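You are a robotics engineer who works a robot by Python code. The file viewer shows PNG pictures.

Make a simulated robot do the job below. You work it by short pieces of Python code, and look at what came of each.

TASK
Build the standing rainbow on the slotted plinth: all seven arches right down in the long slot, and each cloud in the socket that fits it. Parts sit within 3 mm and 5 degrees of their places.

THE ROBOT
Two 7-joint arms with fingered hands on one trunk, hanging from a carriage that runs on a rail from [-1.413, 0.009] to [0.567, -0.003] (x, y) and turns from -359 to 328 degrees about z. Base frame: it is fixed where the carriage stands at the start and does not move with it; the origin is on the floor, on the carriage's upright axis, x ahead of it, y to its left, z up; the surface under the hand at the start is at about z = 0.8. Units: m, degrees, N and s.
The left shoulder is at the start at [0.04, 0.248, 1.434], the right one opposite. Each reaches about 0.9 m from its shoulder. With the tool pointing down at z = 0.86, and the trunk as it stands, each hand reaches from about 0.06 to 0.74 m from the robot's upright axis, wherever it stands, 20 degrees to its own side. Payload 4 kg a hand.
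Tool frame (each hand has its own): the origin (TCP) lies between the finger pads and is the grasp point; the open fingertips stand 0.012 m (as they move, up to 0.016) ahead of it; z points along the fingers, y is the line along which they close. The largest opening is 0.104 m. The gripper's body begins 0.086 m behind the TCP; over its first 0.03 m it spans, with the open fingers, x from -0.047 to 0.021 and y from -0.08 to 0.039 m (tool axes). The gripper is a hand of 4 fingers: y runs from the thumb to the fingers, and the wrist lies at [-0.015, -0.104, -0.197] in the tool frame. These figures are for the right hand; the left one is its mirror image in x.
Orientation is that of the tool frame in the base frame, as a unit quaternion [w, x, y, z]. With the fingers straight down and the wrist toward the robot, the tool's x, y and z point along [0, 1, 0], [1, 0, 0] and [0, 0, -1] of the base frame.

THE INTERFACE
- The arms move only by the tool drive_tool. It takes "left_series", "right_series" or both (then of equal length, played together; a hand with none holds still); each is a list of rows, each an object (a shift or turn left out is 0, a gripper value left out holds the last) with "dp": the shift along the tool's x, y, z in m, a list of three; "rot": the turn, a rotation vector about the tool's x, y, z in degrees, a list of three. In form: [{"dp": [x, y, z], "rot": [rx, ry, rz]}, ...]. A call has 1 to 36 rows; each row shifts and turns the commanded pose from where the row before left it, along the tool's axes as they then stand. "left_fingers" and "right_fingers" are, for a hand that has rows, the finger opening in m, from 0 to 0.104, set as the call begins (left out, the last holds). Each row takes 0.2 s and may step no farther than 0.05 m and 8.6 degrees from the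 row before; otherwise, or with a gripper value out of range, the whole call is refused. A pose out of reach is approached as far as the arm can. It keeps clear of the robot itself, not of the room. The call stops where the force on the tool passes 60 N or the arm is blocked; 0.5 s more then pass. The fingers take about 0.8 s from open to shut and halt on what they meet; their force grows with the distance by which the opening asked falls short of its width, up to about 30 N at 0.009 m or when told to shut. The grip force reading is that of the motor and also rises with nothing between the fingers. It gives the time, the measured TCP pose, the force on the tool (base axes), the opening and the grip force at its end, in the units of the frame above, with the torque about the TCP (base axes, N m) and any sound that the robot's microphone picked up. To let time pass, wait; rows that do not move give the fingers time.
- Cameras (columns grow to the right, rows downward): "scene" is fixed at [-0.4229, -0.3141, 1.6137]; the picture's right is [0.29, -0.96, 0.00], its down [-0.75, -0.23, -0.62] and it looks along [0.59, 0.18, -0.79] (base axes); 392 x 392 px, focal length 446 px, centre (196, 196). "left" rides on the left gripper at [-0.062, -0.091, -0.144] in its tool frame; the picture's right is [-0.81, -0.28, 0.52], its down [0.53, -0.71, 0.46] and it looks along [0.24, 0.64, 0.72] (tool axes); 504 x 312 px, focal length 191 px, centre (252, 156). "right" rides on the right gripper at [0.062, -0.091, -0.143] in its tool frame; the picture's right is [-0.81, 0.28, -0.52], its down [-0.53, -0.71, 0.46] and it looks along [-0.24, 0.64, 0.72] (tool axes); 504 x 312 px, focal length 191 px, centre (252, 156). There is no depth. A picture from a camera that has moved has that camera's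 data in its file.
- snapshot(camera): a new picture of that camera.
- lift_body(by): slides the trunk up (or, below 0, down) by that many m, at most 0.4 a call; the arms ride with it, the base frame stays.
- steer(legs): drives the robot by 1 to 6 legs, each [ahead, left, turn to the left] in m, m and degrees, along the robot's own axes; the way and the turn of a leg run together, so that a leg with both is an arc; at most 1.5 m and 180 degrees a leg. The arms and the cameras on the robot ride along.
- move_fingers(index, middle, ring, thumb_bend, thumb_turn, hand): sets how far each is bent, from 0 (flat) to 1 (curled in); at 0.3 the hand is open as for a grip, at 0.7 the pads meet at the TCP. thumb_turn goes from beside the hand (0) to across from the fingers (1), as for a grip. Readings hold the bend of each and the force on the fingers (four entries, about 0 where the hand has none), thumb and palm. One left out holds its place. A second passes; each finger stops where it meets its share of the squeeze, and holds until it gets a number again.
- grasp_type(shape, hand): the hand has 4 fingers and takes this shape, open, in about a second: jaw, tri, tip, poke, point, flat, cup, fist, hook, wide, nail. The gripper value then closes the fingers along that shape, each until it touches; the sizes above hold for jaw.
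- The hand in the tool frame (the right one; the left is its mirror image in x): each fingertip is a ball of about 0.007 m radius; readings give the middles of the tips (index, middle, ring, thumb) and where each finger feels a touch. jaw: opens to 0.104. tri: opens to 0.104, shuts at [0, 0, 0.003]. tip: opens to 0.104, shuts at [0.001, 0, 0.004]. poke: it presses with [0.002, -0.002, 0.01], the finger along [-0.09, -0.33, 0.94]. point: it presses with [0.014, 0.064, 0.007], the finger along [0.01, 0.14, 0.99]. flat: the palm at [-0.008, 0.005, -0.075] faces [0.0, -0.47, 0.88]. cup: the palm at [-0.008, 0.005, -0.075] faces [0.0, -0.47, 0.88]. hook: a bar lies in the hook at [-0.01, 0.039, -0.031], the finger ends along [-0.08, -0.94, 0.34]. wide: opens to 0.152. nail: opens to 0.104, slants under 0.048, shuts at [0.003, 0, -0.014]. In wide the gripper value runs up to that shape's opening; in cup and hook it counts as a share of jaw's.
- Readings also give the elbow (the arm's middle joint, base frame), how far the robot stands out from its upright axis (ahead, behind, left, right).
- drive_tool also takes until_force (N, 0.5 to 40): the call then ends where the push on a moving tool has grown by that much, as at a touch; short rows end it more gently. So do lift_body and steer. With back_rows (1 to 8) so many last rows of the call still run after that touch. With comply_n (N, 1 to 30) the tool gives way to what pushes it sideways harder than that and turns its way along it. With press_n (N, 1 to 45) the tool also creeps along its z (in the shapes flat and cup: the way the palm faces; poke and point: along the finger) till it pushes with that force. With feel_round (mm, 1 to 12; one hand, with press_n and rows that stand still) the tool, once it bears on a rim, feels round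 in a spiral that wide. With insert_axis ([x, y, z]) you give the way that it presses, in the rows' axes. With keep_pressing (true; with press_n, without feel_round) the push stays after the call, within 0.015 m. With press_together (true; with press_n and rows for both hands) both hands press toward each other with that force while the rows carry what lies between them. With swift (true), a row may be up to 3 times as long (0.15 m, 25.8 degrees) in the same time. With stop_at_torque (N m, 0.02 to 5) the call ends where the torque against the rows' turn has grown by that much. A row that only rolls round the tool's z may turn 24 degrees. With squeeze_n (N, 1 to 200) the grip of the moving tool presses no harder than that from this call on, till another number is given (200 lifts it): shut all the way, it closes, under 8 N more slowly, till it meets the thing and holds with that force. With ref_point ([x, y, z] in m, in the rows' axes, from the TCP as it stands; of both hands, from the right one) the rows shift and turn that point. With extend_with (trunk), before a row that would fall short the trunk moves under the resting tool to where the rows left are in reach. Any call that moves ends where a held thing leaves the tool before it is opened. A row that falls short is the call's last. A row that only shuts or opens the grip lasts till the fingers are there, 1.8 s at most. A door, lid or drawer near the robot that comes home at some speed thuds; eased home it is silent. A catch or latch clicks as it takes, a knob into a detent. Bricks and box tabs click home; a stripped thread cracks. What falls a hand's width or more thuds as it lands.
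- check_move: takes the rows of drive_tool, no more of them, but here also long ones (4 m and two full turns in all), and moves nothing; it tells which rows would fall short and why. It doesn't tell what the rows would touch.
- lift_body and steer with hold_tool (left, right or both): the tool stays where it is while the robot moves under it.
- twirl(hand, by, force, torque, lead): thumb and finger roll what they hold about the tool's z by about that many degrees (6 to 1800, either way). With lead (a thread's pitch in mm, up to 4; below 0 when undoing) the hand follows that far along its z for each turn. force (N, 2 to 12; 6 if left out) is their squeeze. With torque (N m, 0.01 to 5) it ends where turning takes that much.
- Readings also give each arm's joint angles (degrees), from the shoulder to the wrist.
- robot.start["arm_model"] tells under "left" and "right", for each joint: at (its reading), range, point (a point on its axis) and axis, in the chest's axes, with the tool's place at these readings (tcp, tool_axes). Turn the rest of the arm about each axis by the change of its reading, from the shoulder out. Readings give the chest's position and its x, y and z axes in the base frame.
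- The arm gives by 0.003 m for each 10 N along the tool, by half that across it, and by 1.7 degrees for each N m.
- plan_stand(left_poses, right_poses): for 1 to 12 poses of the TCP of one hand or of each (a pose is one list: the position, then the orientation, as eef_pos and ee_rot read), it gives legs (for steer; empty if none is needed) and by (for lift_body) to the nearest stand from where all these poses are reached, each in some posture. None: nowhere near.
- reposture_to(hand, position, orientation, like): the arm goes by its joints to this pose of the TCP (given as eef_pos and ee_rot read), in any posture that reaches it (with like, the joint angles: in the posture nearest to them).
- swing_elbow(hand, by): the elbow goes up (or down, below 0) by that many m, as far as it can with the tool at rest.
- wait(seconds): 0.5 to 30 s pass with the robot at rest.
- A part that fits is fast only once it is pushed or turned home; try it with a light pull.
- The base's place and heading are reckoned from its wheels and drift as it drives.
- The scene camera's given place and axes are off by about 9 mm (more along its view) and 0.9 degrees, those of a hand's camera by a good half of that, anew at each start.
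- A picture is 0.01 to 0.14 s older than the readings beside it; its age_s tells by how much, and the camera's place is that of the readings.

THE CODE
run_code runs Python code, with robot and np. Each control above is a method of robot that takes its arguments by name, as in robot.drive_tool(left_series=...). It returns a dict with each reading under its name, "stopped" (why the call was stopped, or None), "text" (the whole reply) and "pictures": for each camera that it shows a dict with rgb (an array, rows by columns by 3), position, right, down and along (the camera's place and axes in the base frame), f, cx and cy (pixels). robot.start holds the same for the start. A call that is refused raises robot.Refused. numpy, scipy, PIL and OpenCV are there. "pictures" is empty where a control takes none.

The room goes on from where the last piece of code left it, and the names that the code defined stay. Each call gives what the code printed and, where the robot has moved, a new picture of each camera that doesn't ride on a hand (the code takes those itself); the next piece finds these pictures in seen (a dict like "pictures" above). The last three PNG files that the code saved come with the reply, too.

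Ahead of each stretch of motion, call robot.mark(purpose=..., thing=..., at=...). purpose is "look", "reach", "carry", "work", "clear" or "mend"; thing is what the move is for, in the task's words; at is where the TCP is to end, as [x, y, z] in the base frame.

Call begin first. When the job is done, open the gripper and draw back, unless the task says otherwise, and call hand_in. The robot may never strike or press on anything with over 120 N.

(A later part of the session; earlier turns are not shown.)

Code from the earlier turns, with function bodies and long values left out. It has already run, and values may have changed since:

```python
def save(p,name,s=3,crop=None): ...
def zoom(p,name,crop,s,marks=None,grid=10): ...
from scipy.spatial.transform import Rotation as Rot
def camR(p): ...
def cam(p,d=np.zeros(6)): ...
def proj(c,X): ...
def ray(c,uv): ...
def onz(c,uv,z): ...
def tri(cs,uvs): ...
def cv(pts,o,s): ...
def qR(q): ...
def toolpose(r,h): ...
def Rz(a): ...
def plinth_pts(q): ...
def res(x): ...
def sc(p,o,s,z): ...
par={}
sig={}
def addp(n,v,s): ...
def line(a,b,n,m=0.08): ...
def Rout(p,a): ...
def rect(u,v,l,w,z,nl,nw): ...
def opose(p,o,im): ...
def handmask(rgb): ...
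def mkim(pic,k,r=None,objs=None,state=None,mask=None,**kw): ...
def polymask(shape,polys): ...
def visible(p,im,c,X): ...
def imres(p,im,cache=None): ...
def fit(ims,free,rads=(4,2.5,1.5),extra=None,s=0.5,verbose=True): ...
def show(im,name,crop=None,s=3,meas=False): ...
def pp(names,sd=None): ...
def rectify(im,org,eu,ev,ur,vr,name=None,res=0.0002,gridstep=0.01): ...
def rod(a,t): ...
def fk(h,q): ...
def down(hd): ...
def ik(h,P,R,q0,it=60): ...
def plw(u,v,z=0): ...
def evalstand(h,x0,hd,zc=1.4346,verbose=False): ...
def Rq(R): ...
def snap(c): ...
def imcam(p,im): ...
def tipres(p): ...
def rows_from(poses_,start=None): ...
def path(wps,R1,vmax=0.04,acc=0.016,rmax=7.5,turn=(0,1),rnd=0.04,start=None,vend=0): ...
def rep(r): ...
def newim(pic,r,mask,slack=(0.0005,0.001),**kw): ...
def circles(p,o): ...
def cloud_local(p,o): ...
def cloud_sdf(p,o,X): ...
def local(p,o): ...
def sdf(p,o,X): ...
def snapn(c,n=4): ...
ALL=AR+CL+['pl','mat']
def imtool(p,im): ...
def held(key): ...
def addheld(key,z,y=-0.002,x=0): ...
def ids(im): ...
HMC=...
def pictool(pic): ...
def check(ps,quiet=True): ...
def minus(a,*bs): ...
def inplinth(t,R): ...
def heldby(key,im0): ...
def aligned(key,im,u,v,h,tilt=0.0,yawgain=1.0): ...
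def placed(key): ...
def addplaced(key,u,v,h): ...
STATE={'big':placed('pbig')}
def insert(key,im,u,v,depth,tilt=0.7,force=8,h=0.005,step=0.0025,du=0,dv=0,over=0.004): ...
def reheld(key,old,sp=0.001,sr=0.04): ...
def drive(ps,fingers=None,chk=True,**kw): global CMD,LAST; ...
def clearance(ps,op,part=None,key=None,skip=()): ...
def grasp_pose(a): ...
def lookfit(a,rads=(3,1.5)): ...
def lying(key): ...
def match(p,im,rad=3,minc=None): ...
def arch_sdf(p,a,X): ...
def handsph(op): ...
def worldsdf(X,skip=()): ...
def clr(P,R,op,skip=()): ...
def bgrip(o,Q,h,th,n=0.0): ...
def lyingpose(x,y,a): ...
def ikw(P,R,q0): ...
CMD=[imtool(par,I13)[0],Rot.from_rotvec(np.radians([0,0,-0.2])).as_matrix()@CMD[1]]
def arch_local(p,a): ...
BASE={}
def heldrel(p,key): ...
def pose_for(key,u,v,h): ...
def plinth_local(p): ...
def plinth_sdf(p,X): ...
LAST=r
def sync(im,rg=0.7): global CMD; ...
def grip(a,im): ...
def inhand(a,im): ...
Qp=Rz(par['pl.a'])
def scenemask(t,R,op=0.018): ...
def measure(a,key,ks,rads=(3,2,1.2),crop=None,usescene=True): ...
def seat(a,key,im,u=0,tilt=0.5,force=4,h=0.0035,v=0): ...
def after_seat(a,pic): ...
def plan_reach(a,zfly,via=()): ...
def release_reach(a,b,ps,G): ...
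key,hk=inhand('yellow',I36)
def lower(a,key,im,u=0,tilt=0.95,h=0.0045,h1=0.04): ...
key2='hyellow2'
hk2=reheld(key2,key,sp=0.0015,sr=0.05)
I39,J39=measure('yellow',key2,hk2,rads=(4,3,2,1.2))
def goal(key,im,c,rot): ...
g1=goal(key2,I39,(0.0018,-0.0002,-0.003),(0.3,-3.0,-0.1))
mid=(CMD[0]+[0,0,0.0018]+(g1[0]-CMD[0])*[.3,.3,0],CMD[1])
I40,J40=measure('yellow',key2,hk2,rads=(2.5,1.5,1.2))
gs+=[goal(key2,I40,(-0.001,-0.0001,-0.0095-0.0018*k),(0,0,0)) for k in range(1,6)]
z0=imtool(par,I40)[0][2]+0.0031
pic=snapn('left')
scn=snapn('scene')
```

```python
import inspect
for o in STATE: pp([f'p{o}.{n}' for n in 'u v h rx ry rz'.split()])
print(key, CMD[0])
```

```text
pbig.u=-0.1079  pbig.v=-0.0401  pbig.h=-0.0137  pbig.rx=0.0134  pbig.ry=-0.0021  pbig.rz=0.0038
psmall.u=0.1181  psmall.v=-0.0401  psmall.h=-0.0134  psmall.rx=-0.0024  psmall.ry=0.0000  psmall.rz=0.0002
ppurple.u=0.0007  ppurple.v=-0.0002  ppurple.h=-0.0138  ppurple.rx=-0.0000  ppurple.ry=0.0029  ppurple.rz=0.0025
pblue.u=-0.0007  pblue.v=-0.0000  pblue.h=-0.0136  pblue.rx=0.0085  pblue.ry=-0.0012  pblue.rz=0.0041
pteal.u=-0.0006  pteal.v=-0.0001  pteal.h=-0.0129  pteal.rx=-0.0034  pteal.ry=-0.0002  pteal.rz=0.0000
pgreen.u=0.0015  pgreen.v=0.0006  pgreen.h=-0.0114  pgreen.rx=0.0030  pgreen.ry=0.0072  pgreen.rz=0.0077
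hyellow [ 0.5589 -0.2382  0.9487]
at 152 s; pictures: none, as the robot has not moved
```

```python
Ix=after_seat('yellow',pic)
Jx=mkim(scn,'scene',objs=['pl','big','small','purple','blue','teal','green','yellow'],state=STATE,mask=scenemask(*pictool(pic)),wt=0.7)
arch5=['purple','blue','teal','green','yellow']
for o in arch5:
    print(o,[sig[f'p{o}.{n}'] for n in 'u v h rx ry rz'.split()])
fr=[f'p{o}.{n}' for o in arch5 for n in 'u v h rx ry rz'.split()]+ids(Ix)
sd=fit([Ix,Jx],fr,rads=(2.5,1.5,1.2))
for o in arch5: pp([f'p{o}.{n}' for n in 'u v h rx ry rz'.split()],sd)
show(Ix,'a.png',(170,120,420,312),6);show(Jx,'b.png',(215,15,335,145),9)
zoom(pic,'c.png',(170,120,420,312),6)
```

```text
fit [(461, 0.45)]
pyellow.u=0.0015(0.3)  pyellow.v=-0.0001(0.3)  pyellow.h=-0.0128(0.3)  pyellow.rx=0.0055(3.5)  pyellow.ry=0.0026(9.5)  pyellow.rz=-0.0005(1.8)
tool-cmd [0.0009 0.0005 0.0012] [0.018  0.0173 0.1048]
purple [(0.0, 0.001), (0.0, 0.001), (-0.0135, 0.002), (0.0, 0.02), (0.0, 0.01), (0.0, 0.01)]
blue [(0.0, 0.001), (0.0, 0.001), (-0.0138, 0.002), (0.0, 0.02), (0.0, 0.01), (0.0, 0.01)]
teal [(0.0, 0.001), (0.0, 0.001), (-0.0138, 0.002), (0.0, 0.02), (0.0, 0.01), (0.0, 0.01)]
green [(0.0, 0.001), (0.0, 0.001), (-0.0138, 0.002), (0.0, 0.02), (0.0, 0.01), (0.0, 0.01)]
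yellow [(0.0, 0.001), (0.0, 0.001), (-0.0138, 0.002), (0.0, 0.02), (0.0, 0.01), (0.0, 0.01)]
fit [(492, 0.39), (456, 0.4)]
ppurple.u=0.0003(0.4)  ppurple.v=-0.0000(0.5)  ppurple.h=-0.0142(0.8)  ppurple.rx=0.0077(9.6)  ppurple.ry=0.0014(9.6)  ppurple.rz=0.0019(5.4)
pblue.u=0.0010(0.4)  pblue.v=0.0002(0.5)  pblue.h=-0.0149(0.7)  pblue.rx=0.0189(7.3)  pblue.ry=0.0021(9.6)  pblue.rz=-0.0029(4.1)
pteal.u=0.0013(0.3)  pteal.v=0.0011(0.4)  pteal.h=-0.0120(0.5)  pteal.rx=0.0070(5.2)  pteal.ry=0.0034(9.4)  pteal.rz=-0.0005(2.7)
pgreen.u=0.0012(0.3)  pgreen.v=0.0002(0.3)  pgreen.h=-0.0101(0.5)  pgreen.rx=0.0012(4.5)  pgreen.ry=0.0029(9.3)  pgreen.rz=0.0020(2.4)
pyellow.u=0.0015(0.3)  pyellow.v=0.0000(0.3)  pyellow.h=-0.0127(0.3)  pyellow.rx=0.0088(3.4)  pyellow.ry=0.0029(9.5)  pyellow.rz=-0.0012(1.6)
at 152 s; pictures: a.png, b.png, c.png
```

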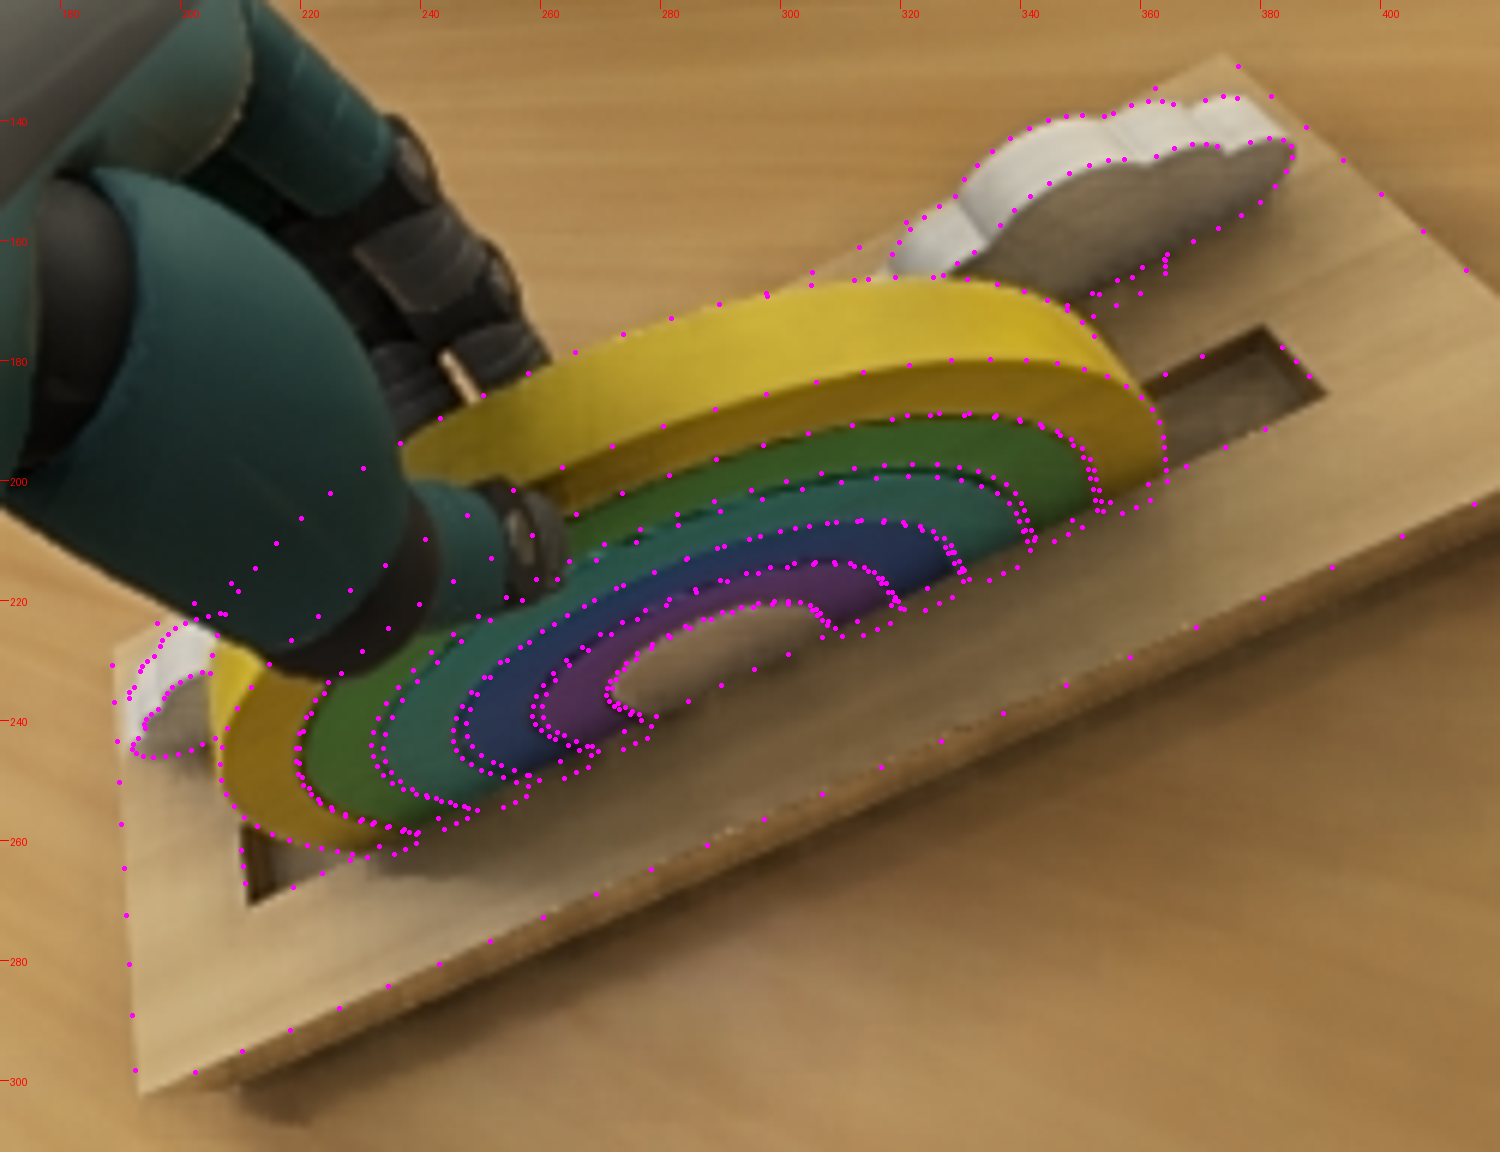

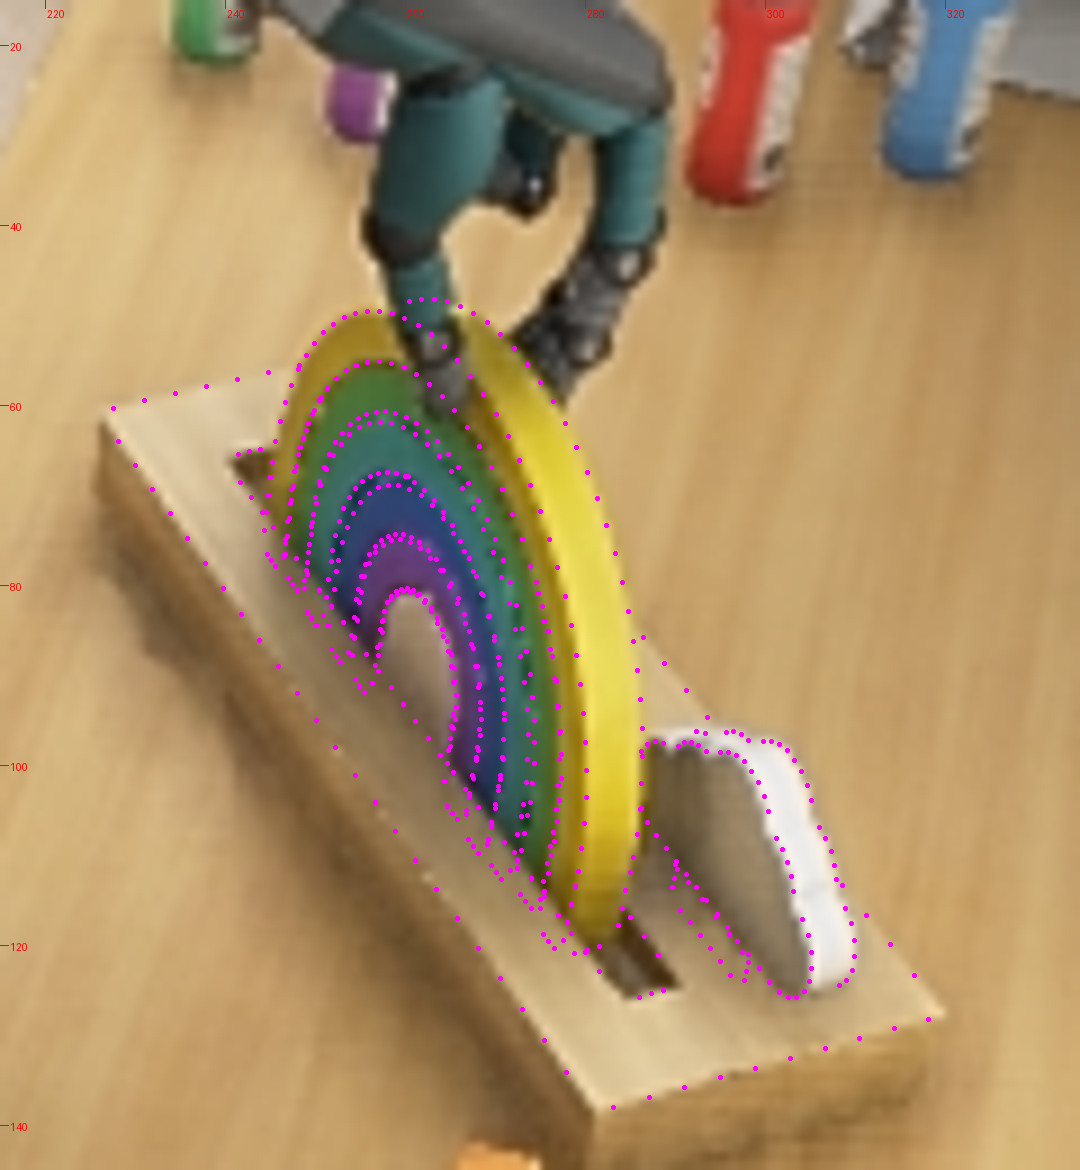

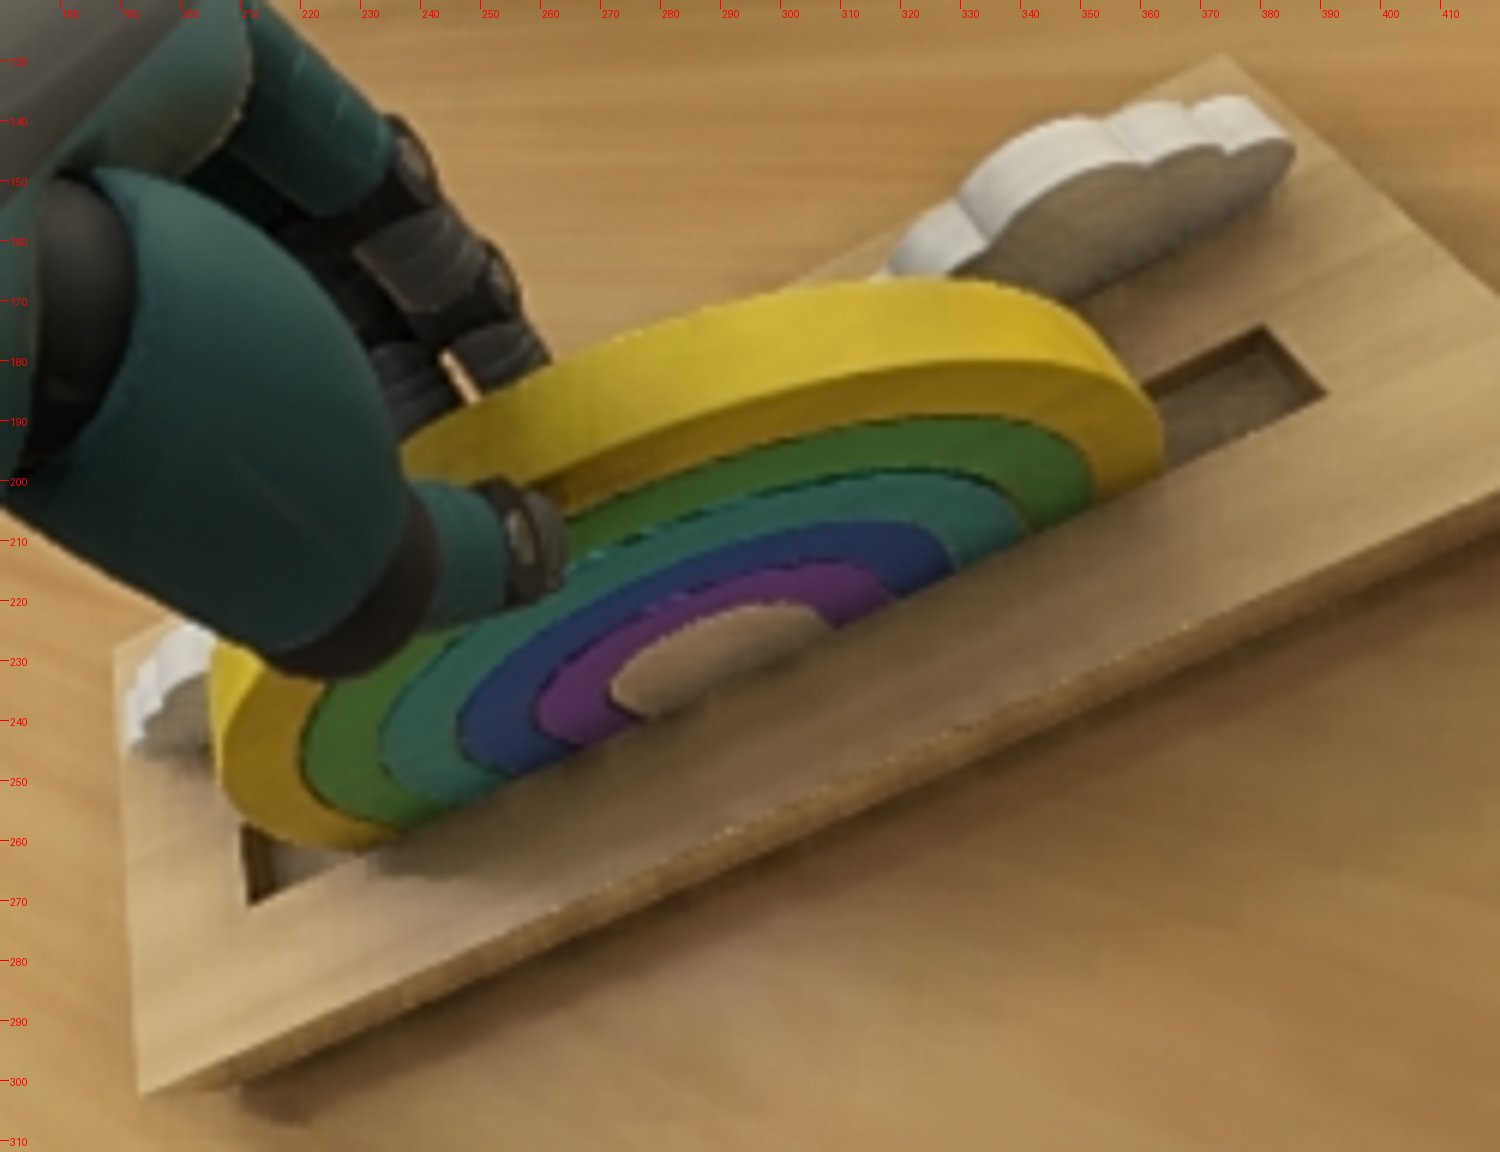

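```python
for o in arch5:
    addp(f'p{o}.h',-0.0136,0.0003)
sd=fit([Ix,Jx],fr,rads=(1.5,1.2))
for o in arch5: pp([f'p{o}.{n}' for n in 'u v h rx ry rz'.split()],sd)
print(grasp_pose('orange'),CMD)
ps,G=plan_reach('orange',1.03)
print(np.round([p for p,R in ps],3))
```

```text
fit [(487, 0.37), (459, 0.39)]
ppurple.u=0.0003(0.4)  ppurple.v=0.0000(0.5)  ppurple.h=-0.0137(0.3)  ppurple.rx=0.0049(9.1)  ppurple.ry=0.0012(9.6)  ppurple.rz=0.0013(5.3)
pblue.u=0.0014(0.3)  pblue.v=-0.0005(0.5)  pblue.h=-0.0136(0.3)  pblue.rx=0.0055(6.7)  pblue.ry=0.0044(9.5)  pblue.rz=-0.0062(3.7)
pteal.u=0.0019(0.3)  pteal.v=0.0007(0.4)  pteal.h=-0.0133(0.3)  pteal.rx=0.0091(5.4)  pteal.ry=0.0058(9.5)  pteal.rz=0.0027(2.7)
pgreen.u=0.0007(0.3)  pgreen.v=0.0003(0.4)  pgreen.h=-0.0134(0.3)  pgreen.rx=0.0099(4.9)  pgreen.ry=0.0015(9.5)  pgreen.rz=0.0079(2.4)
pyellow.u=0.0016(0.3)  pyellow.v=-0.0000(0.3)  pyellow.h=-0.0132(0.2)  pyellow.rx=0.0091(3.2)  pyellow.ry=0.0035(9.5)  pyellow.rz=-0.0006(1.6)
(array([ 0.2075, -0.289 ,  0.9492]), array([[ 0.9996, -0.0272,  0.    ],
       [-0.0272, -0.9996,  0.    ],
       [ 0.    ,  0.    , -1.    ]])) [array([ 0.5594, -0.2379,  0.9493]), array([[ 0.8056,  0.5901, -0.0523],
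       [ 0.5872, -0.8071, -0.0618],
       [-0.0786,  0.0191, -0.9967]])]
15 ['10h:yellow', '11h:yellow', '26h:yellow', '49h:yellow', '69h:yellow', '81h:yellow', '99h:yellow', '124h:yellow', '104h:orange', '85h:orange', '72h:orange', '59h:orange', '39h:orange', '23h:orange', '18h:orange'] True
[[ 0.559 -0.238  0.956]
 [ 0.559 -0.238  0.974]
 [ 0.555 -0.239  1.002]
 [ 0.528 -0.242  1.026]
 [ 0.491 -0.248  1.03 ]
 [ 0.453 -0.254  1.03 ]
 [ 0.415 -0.259  1.03 ]
 [ 0.377 -0.265  1.03 ]
 [ 0.339 -0.27   1.03 ]
 [ 0.301 -0.276  1.03 ]
 [ 0.264 -0.281  1.03 ]
 [ 0.228 -0.286  1.021]
 [ 0.211 -0.289  0.999]
 [ 0.208 -0.289  0.982]
 [ 0.208 -0.289  0.975]]
at 152 s; pictures: scene
```

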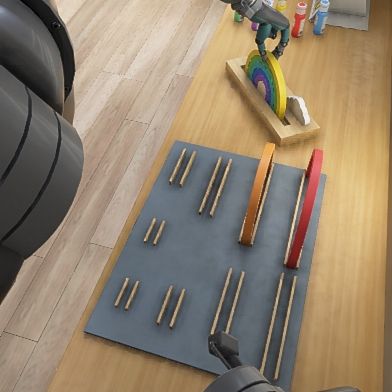

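```python
Ih=release_reach('yellow','orange',ps,G)
```

```text
t 153.7 stop None pos [ 0.5585 -0.2384  0.9478] err mm [-0.9 -0.5 -1.5] rot err [0.23 0.14 0.01] F [0.5, 0.3, -0.1] M [0.01, 0.01, -0.05] w 0.0405 g 0.0 [0.0, 0.0, 0.0, 0.1, 0.0, 0.1]
["left joints allow a turn about the tool's z of: [10.0, -160.0]"]
t 157.2 stop None pos [ 0.2067 -0.2891  0.9735] err mm [-0.8  0.4 -1.7] rot err [-0.   -0.23 -0.16] F [0.0, 0.2, 0.1] M [-0.01, -0.02, -0.01] w 0.0405 g 0.0 [0.0, 0.0, 0.0, 0.0, 0.1, 0.1]
["left joints allow a turn about the tool's z of: [220.0, -110.0]"]
fit [(322, 0.32)]
tool-cmd mm [-0.   1.4  0.3] [-0.1  -0.18 -0.17] pic-cmd [0.1 1.5 0.6]
at 157 s; pictures: scene, a.png
```

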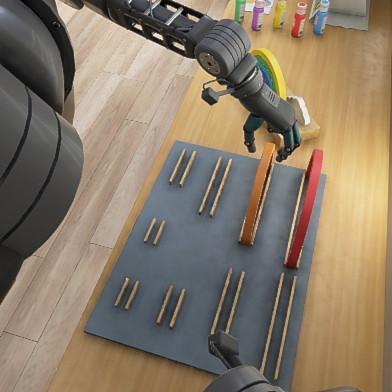

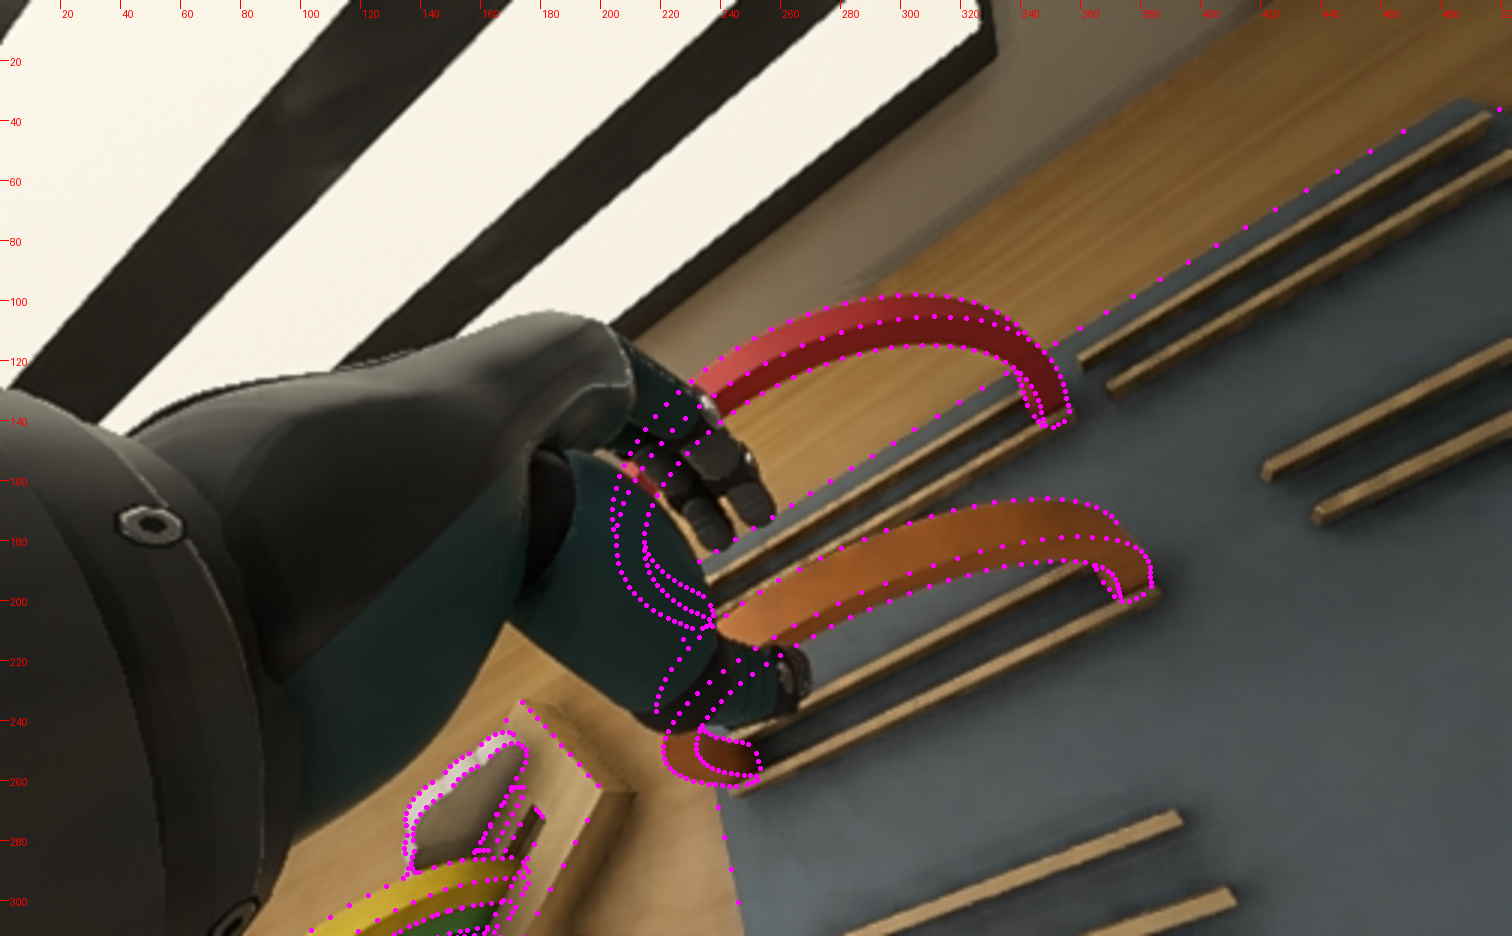

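```python
pic=grip('orange',Ih)
I=newim(pic,LAST,HMC,slack=(0.0012,0.002),objs=ALL,state=STATE,minc=4)
zoom(pic,'a.png',(170,80,420,312),5)
```

```text
t 158.1 stop None pos [ 0.2068 -0.2908  0.9498] err mm [-0.7 -1.3  0.6] rot err [-0.   -0.23 -0.16] F [-0.6, 0.7, 0.8] M [-0.02, -0.01, 0.0] w 0.0405 g 0.0 [0.1, 0.0, 0.0, 0.0, 0.0, 0.1]
["left joints allow a turn about the tool's z of: [220.0, -120.0]"]
t 159.8 stop None pos [ 0.2067 -0.2907  0.9499] err mm [-0.8 -1.2  0.7] rot err [-0.   -0.23 -0.16] F [-1.1, -0.7, -0.2] M [0.03, 0.01, -0.01] w 0.0119 g 21.7 [8.4, 6.2, 0.1, 0.0, 14.7, 0.0]
["left joints allow a turn about the tool's z of: [220.0, -120.0]"]
[[-0.0092, 0.0123, 0.0051], [0.0089, 0.0133, 0.0046], [0.0252, -0.007, -0.0572], [0.0001, -0.0146, 0.0032]] [[-0.0093, 0.009, 0.0053], [0.009, 0.0093, 0.0036], None, [0.0006, -0.0084, 0.003]]
at 160 s; pictures: scene, a.png
```

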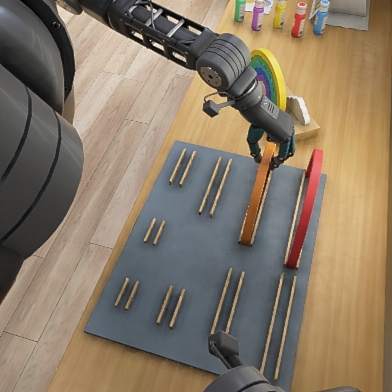

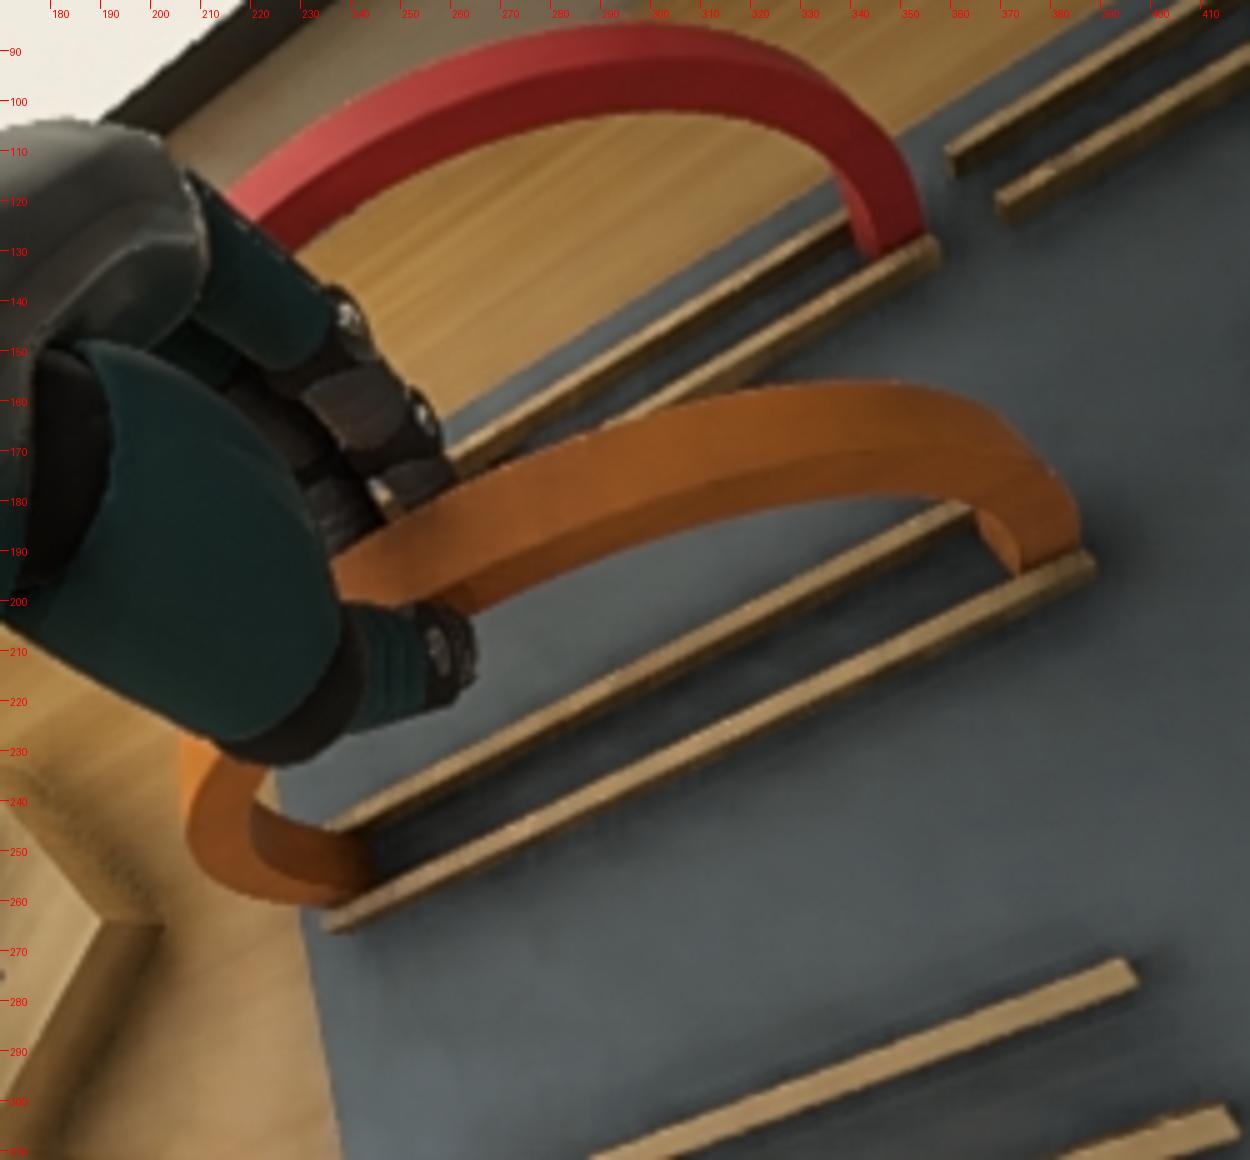

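```python
a='orange'
key,hk=inhand(a,I)
sig[key+'.ry']=(0,0.03);sig[key+'.x']=(sig[key+'.x'][0],0.001)
H,RH=pose_for(key,0.0008,0,0.055)
ps=path([CMD[0]+[0,0,0.185],(H[0],H[1],1.125),H],RH,turn=(0.3,0.8),rnd=[0.1,0.045],acc=0.012)
print(H,len(ps),clearance(ps,0.018,a,key),check(ps))
print(np.round([p for p,R in ps],3))
```

```text
fit [(333, 0.37)]
in hand [-0.0014 -0.0012  0.1424] [ 0.3874 -0.0931 -0.2704] tool-cmd [0.0012 0.0002 0.0005] [-0.3898 -0.0825 -0.2704]
[ 0.5603 -0.2358  1.0315] 18 ['2mat', '12mat', '35mat', '55pl', '79pl', '85red', '90red', '86red', '72yellow', '54yellow', '43yellow', '40yellow', '40yellow', '45yellow', '38yellow', '19yellow', '11yellow', '8yellow'] True
[[ 0.208 -0.289  0.956]
 [ 0.208 -0.289  0.975]
 [ 0.208 -0.289  1.005]
 [ 0.208 -0.289  1.043]
 [ 0.215 -0.288  1.082]
 [ 0.237 -0.285  1.113]
 [ 0.272 -0.28   1.129]
 [ 0.311 -0.274  1.131]
 [ 0.35  -0.268  1.13 ]
 [ 0.388 -0.262  1.129]
 [ 0.427 -0.256  1.128]
 [ 0.466 -0.25   1.127]
 [ 0.505 -0.244  1.126]
 [ 0.542 -0.239  1.119]
 [ 0.56  -0.236  1.087]
 [ 0.56  -0.236  1.057]
 [ 0.56  -0.236  1.038]
 [ 0.56  -0.236  1.031]]
at 160 s; pictures: scene
```

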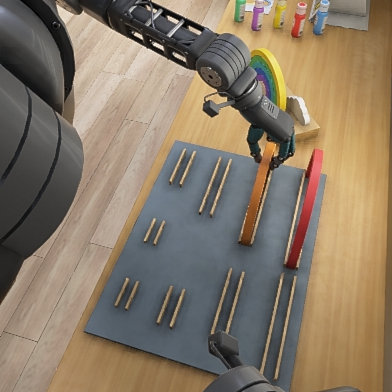

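```python
robot.mark(purpose='carry',thing=a+' arch',at=pose_for(key,0.0008,0,-0.0135)[0].tolist())
r=drive(ps)
pic=snapn('left');zoom(pic,'c.png',(170,100,420,312),5)
```

```text
t 163.8 stop None pos [ 0.56   -0.2369  1.031 ] err mm [-0.3 -1.1 -0.5] rot err [0.22 0.05 0.08] F [0.3, -0.4, -0.5] M [0.0, -0.04, 0.01] w 0.0103 g 21.9 [12.9, 8.9, 0.0, 0.0, 22.2, 0.1]
["left joints allow a turn about the tool's z of: [170.0, -100.0]"]
at 164 s; pictures: scene, c.png
```

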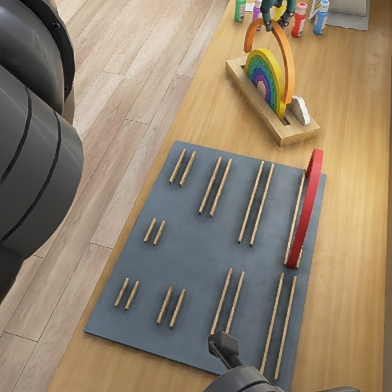

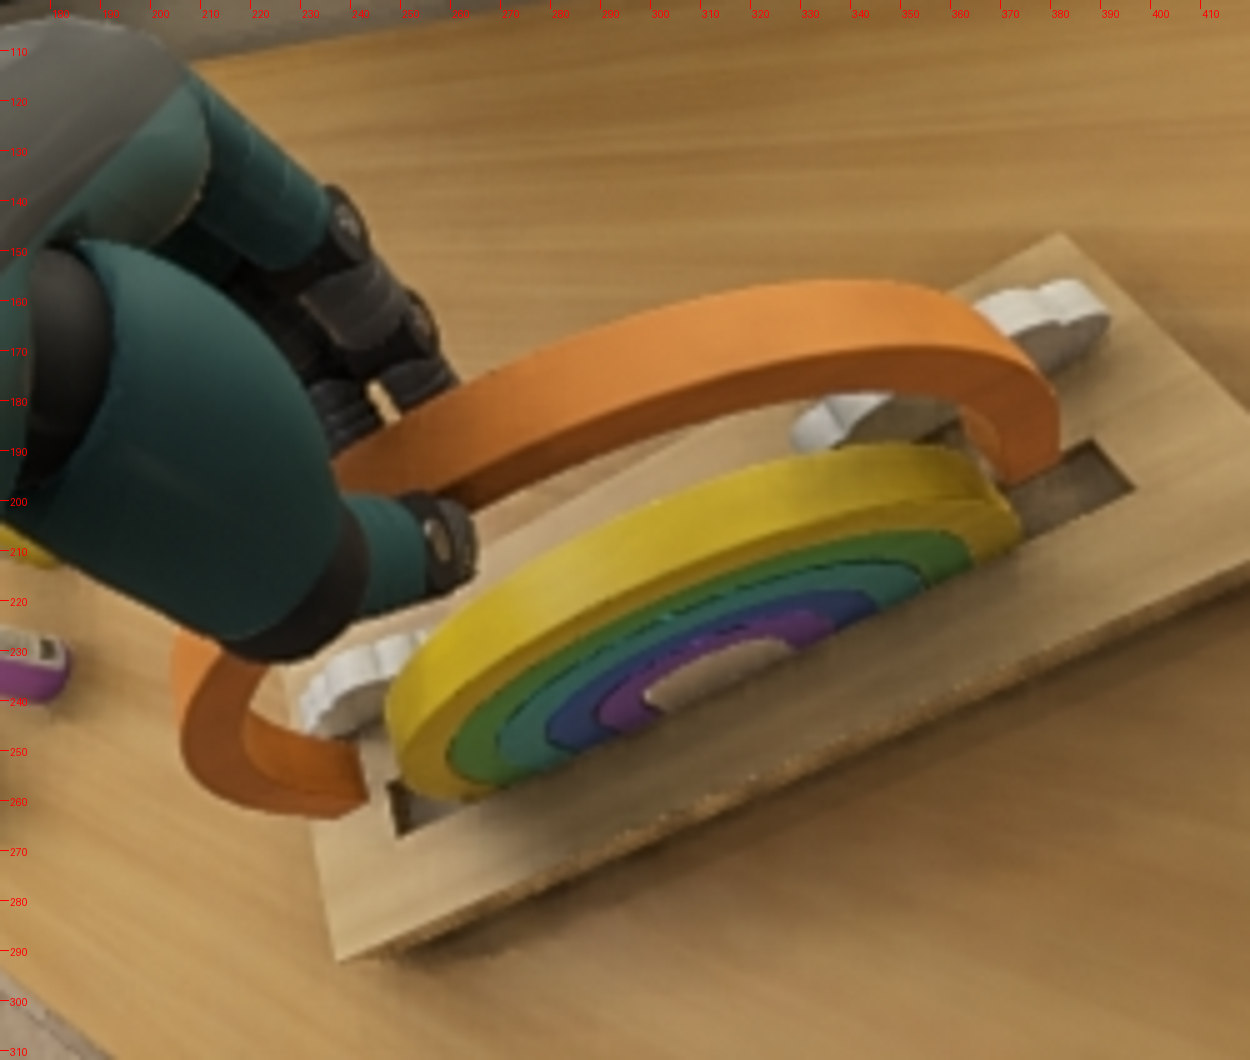

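```python
I,J=measure(a,key,hk)
```

```text
fit [(627, 0.39), (612, 0.38)]
horange.x=-0.0016(0.5)  horange.y=-0.0006(0.2)  horange.z=0.1420(0.2)  horange.rx=0.0015(1.7)  horange.ry=0.0235(3.8)  horange.rz=-0.0118(0.9)  i52.0=-0.0003(0.4)  i52.1=-0.0012(0.3)  i52.2=-0.0002(0.3)  i52.3=-0.0013(1.0)  i52.4=-0.0012(1.1)  i52.5=-0.0009(0.9)  pyellow.u=0.0021(0.3)  pyellow.v=-0.0004(0.3)  pyellow.h=-0.0133(0.2)  pyellow.rx=-0.0004(2.9)  pyellow.ry=0.0055(9.6)  pyellow.rz=-0.0007(1.6)
centre [ 0.004  -0.0001  0.0552] rot [ 0.3779 -1.516   0.8412] feet [array([-105.9,   -1.7,   52.3]), array([113.9,   1.5,  58.2])]
tool-cmd [-0.     -0.0006 -0.0001] [0.3425 0.0411 0.1578]
at 164 s; pictures: a.png, b.png
```

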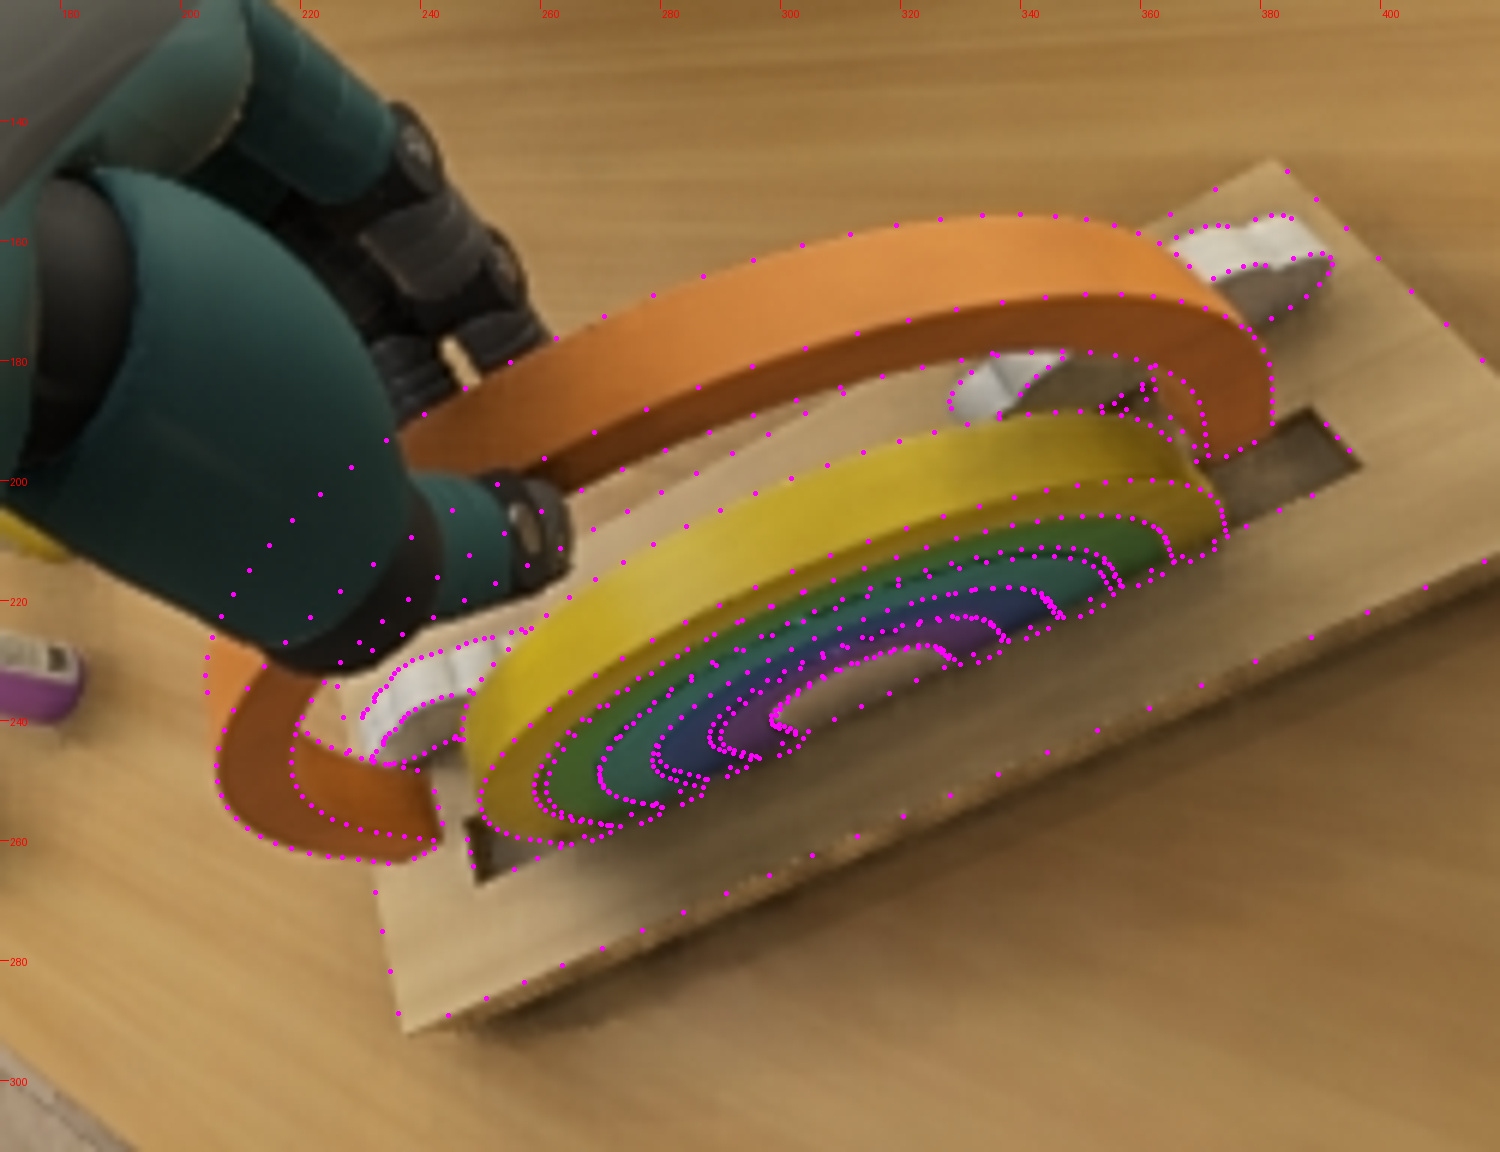

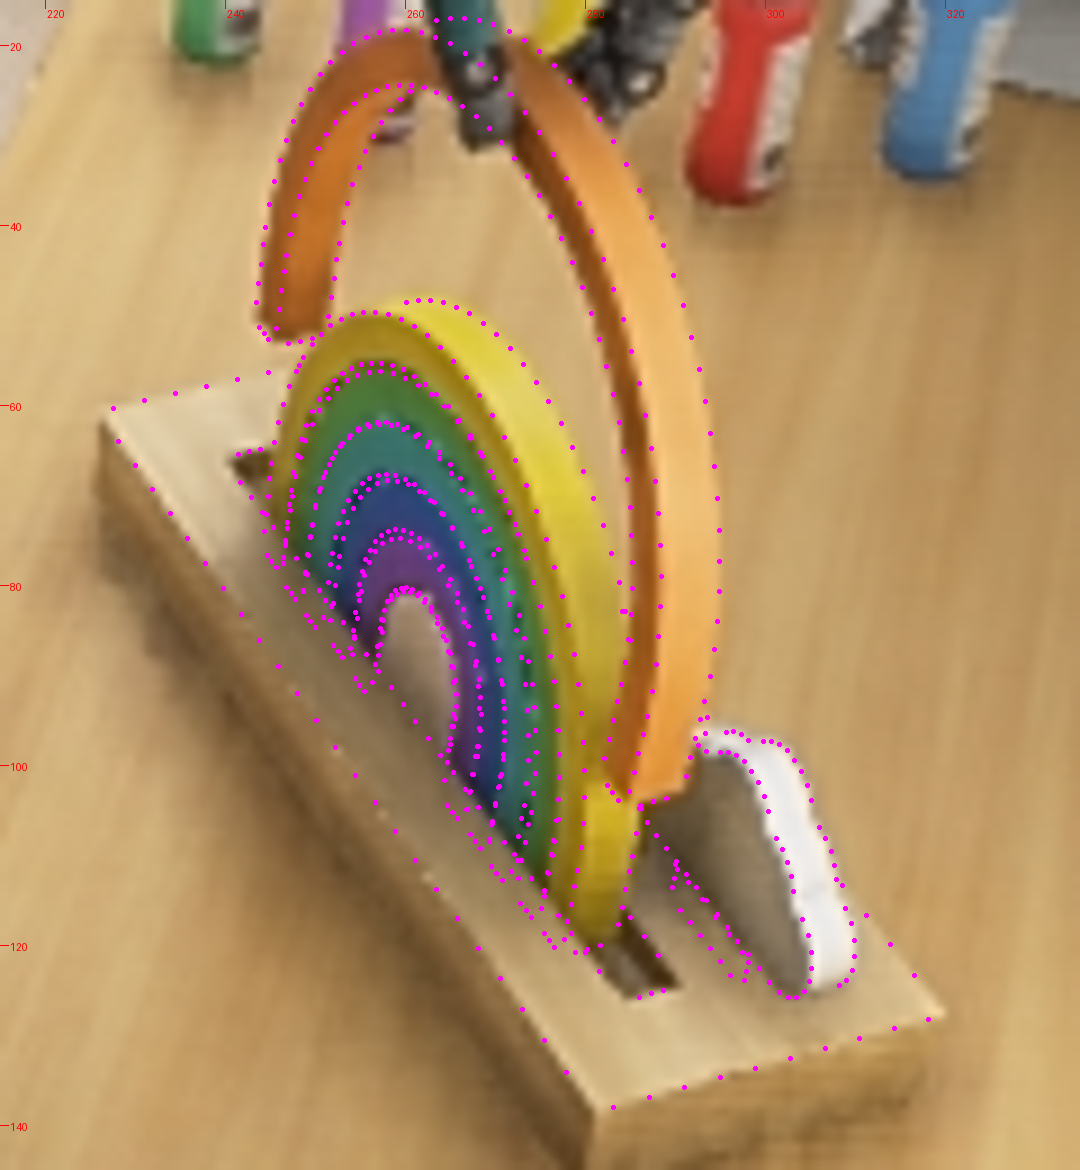

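```python
r=lower(a,key,I,u=0.0009,h=0.0045,h1=0.048)
```

```text
t 166.5 stop None pos [ 0.5586 -0.2345  0.9817] err mm [-1.5  0.2  1. ] rot err [0.18 0.17 0.19] F [0.1, -0.3, -0.8] M [0.02, -0.02, -0.01] w 0.0103 g 21.9 [12.8, 9.2, 0.1, 0.0, 22.3, 0.0]
["left joints allow a turn about the tool's z of: [130.0, -180.0]"]
at 167 s; pictures: scene
```

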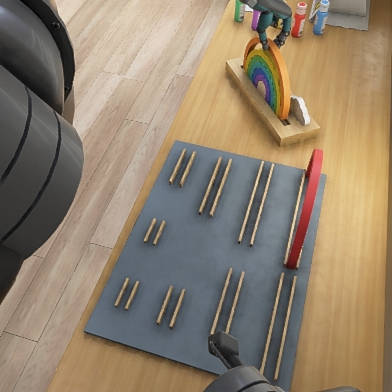

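```python
I,J=measure(a,key,hk,rads=(2.5,1.5,1.2))
```

```text
fit [(550, 0.37), (558, 0.42)]
horange.x=-0.0017(0.6)  horange.y=-0.0005(0.2)  horange.z=0.1422(0.2)  horange.rx=0.0042(1.8)  horange.ry=0.0341(5.2)  horange.rz=-0.0012(1.0)  i53.0=-0.0017(0.4)  i53.1=-0.0005(0.3)  i53.2=0.0012(0.3)  i53.3=-0.0017(1.1)  i53.4=0.0025(1.3)  i53.5=-0.0039(1.0)  pyellow.u=0.0017(0.3)  pyellow.v=-0.0002(0.3)  pyellow.h=-0.0131(0.2)  pyellow.rx=0.0003(3.1)  pyellow.ry=0.0056(9.5)  pyellow.rz=-0.0005(1.6)
centre [0.0012 0.0003 0.0046] rot [ 0.0618 -0.4067 -0.465 ] feet [array([-108.8,    1.2,    3.8]), array([111.2,  -0.6,   5.4])]
tool-cmd [-0.0005 -0.0005  0.0002] [0.096  0.2042 0.2934]
at 167 s; pictures: a.png, b.png
```

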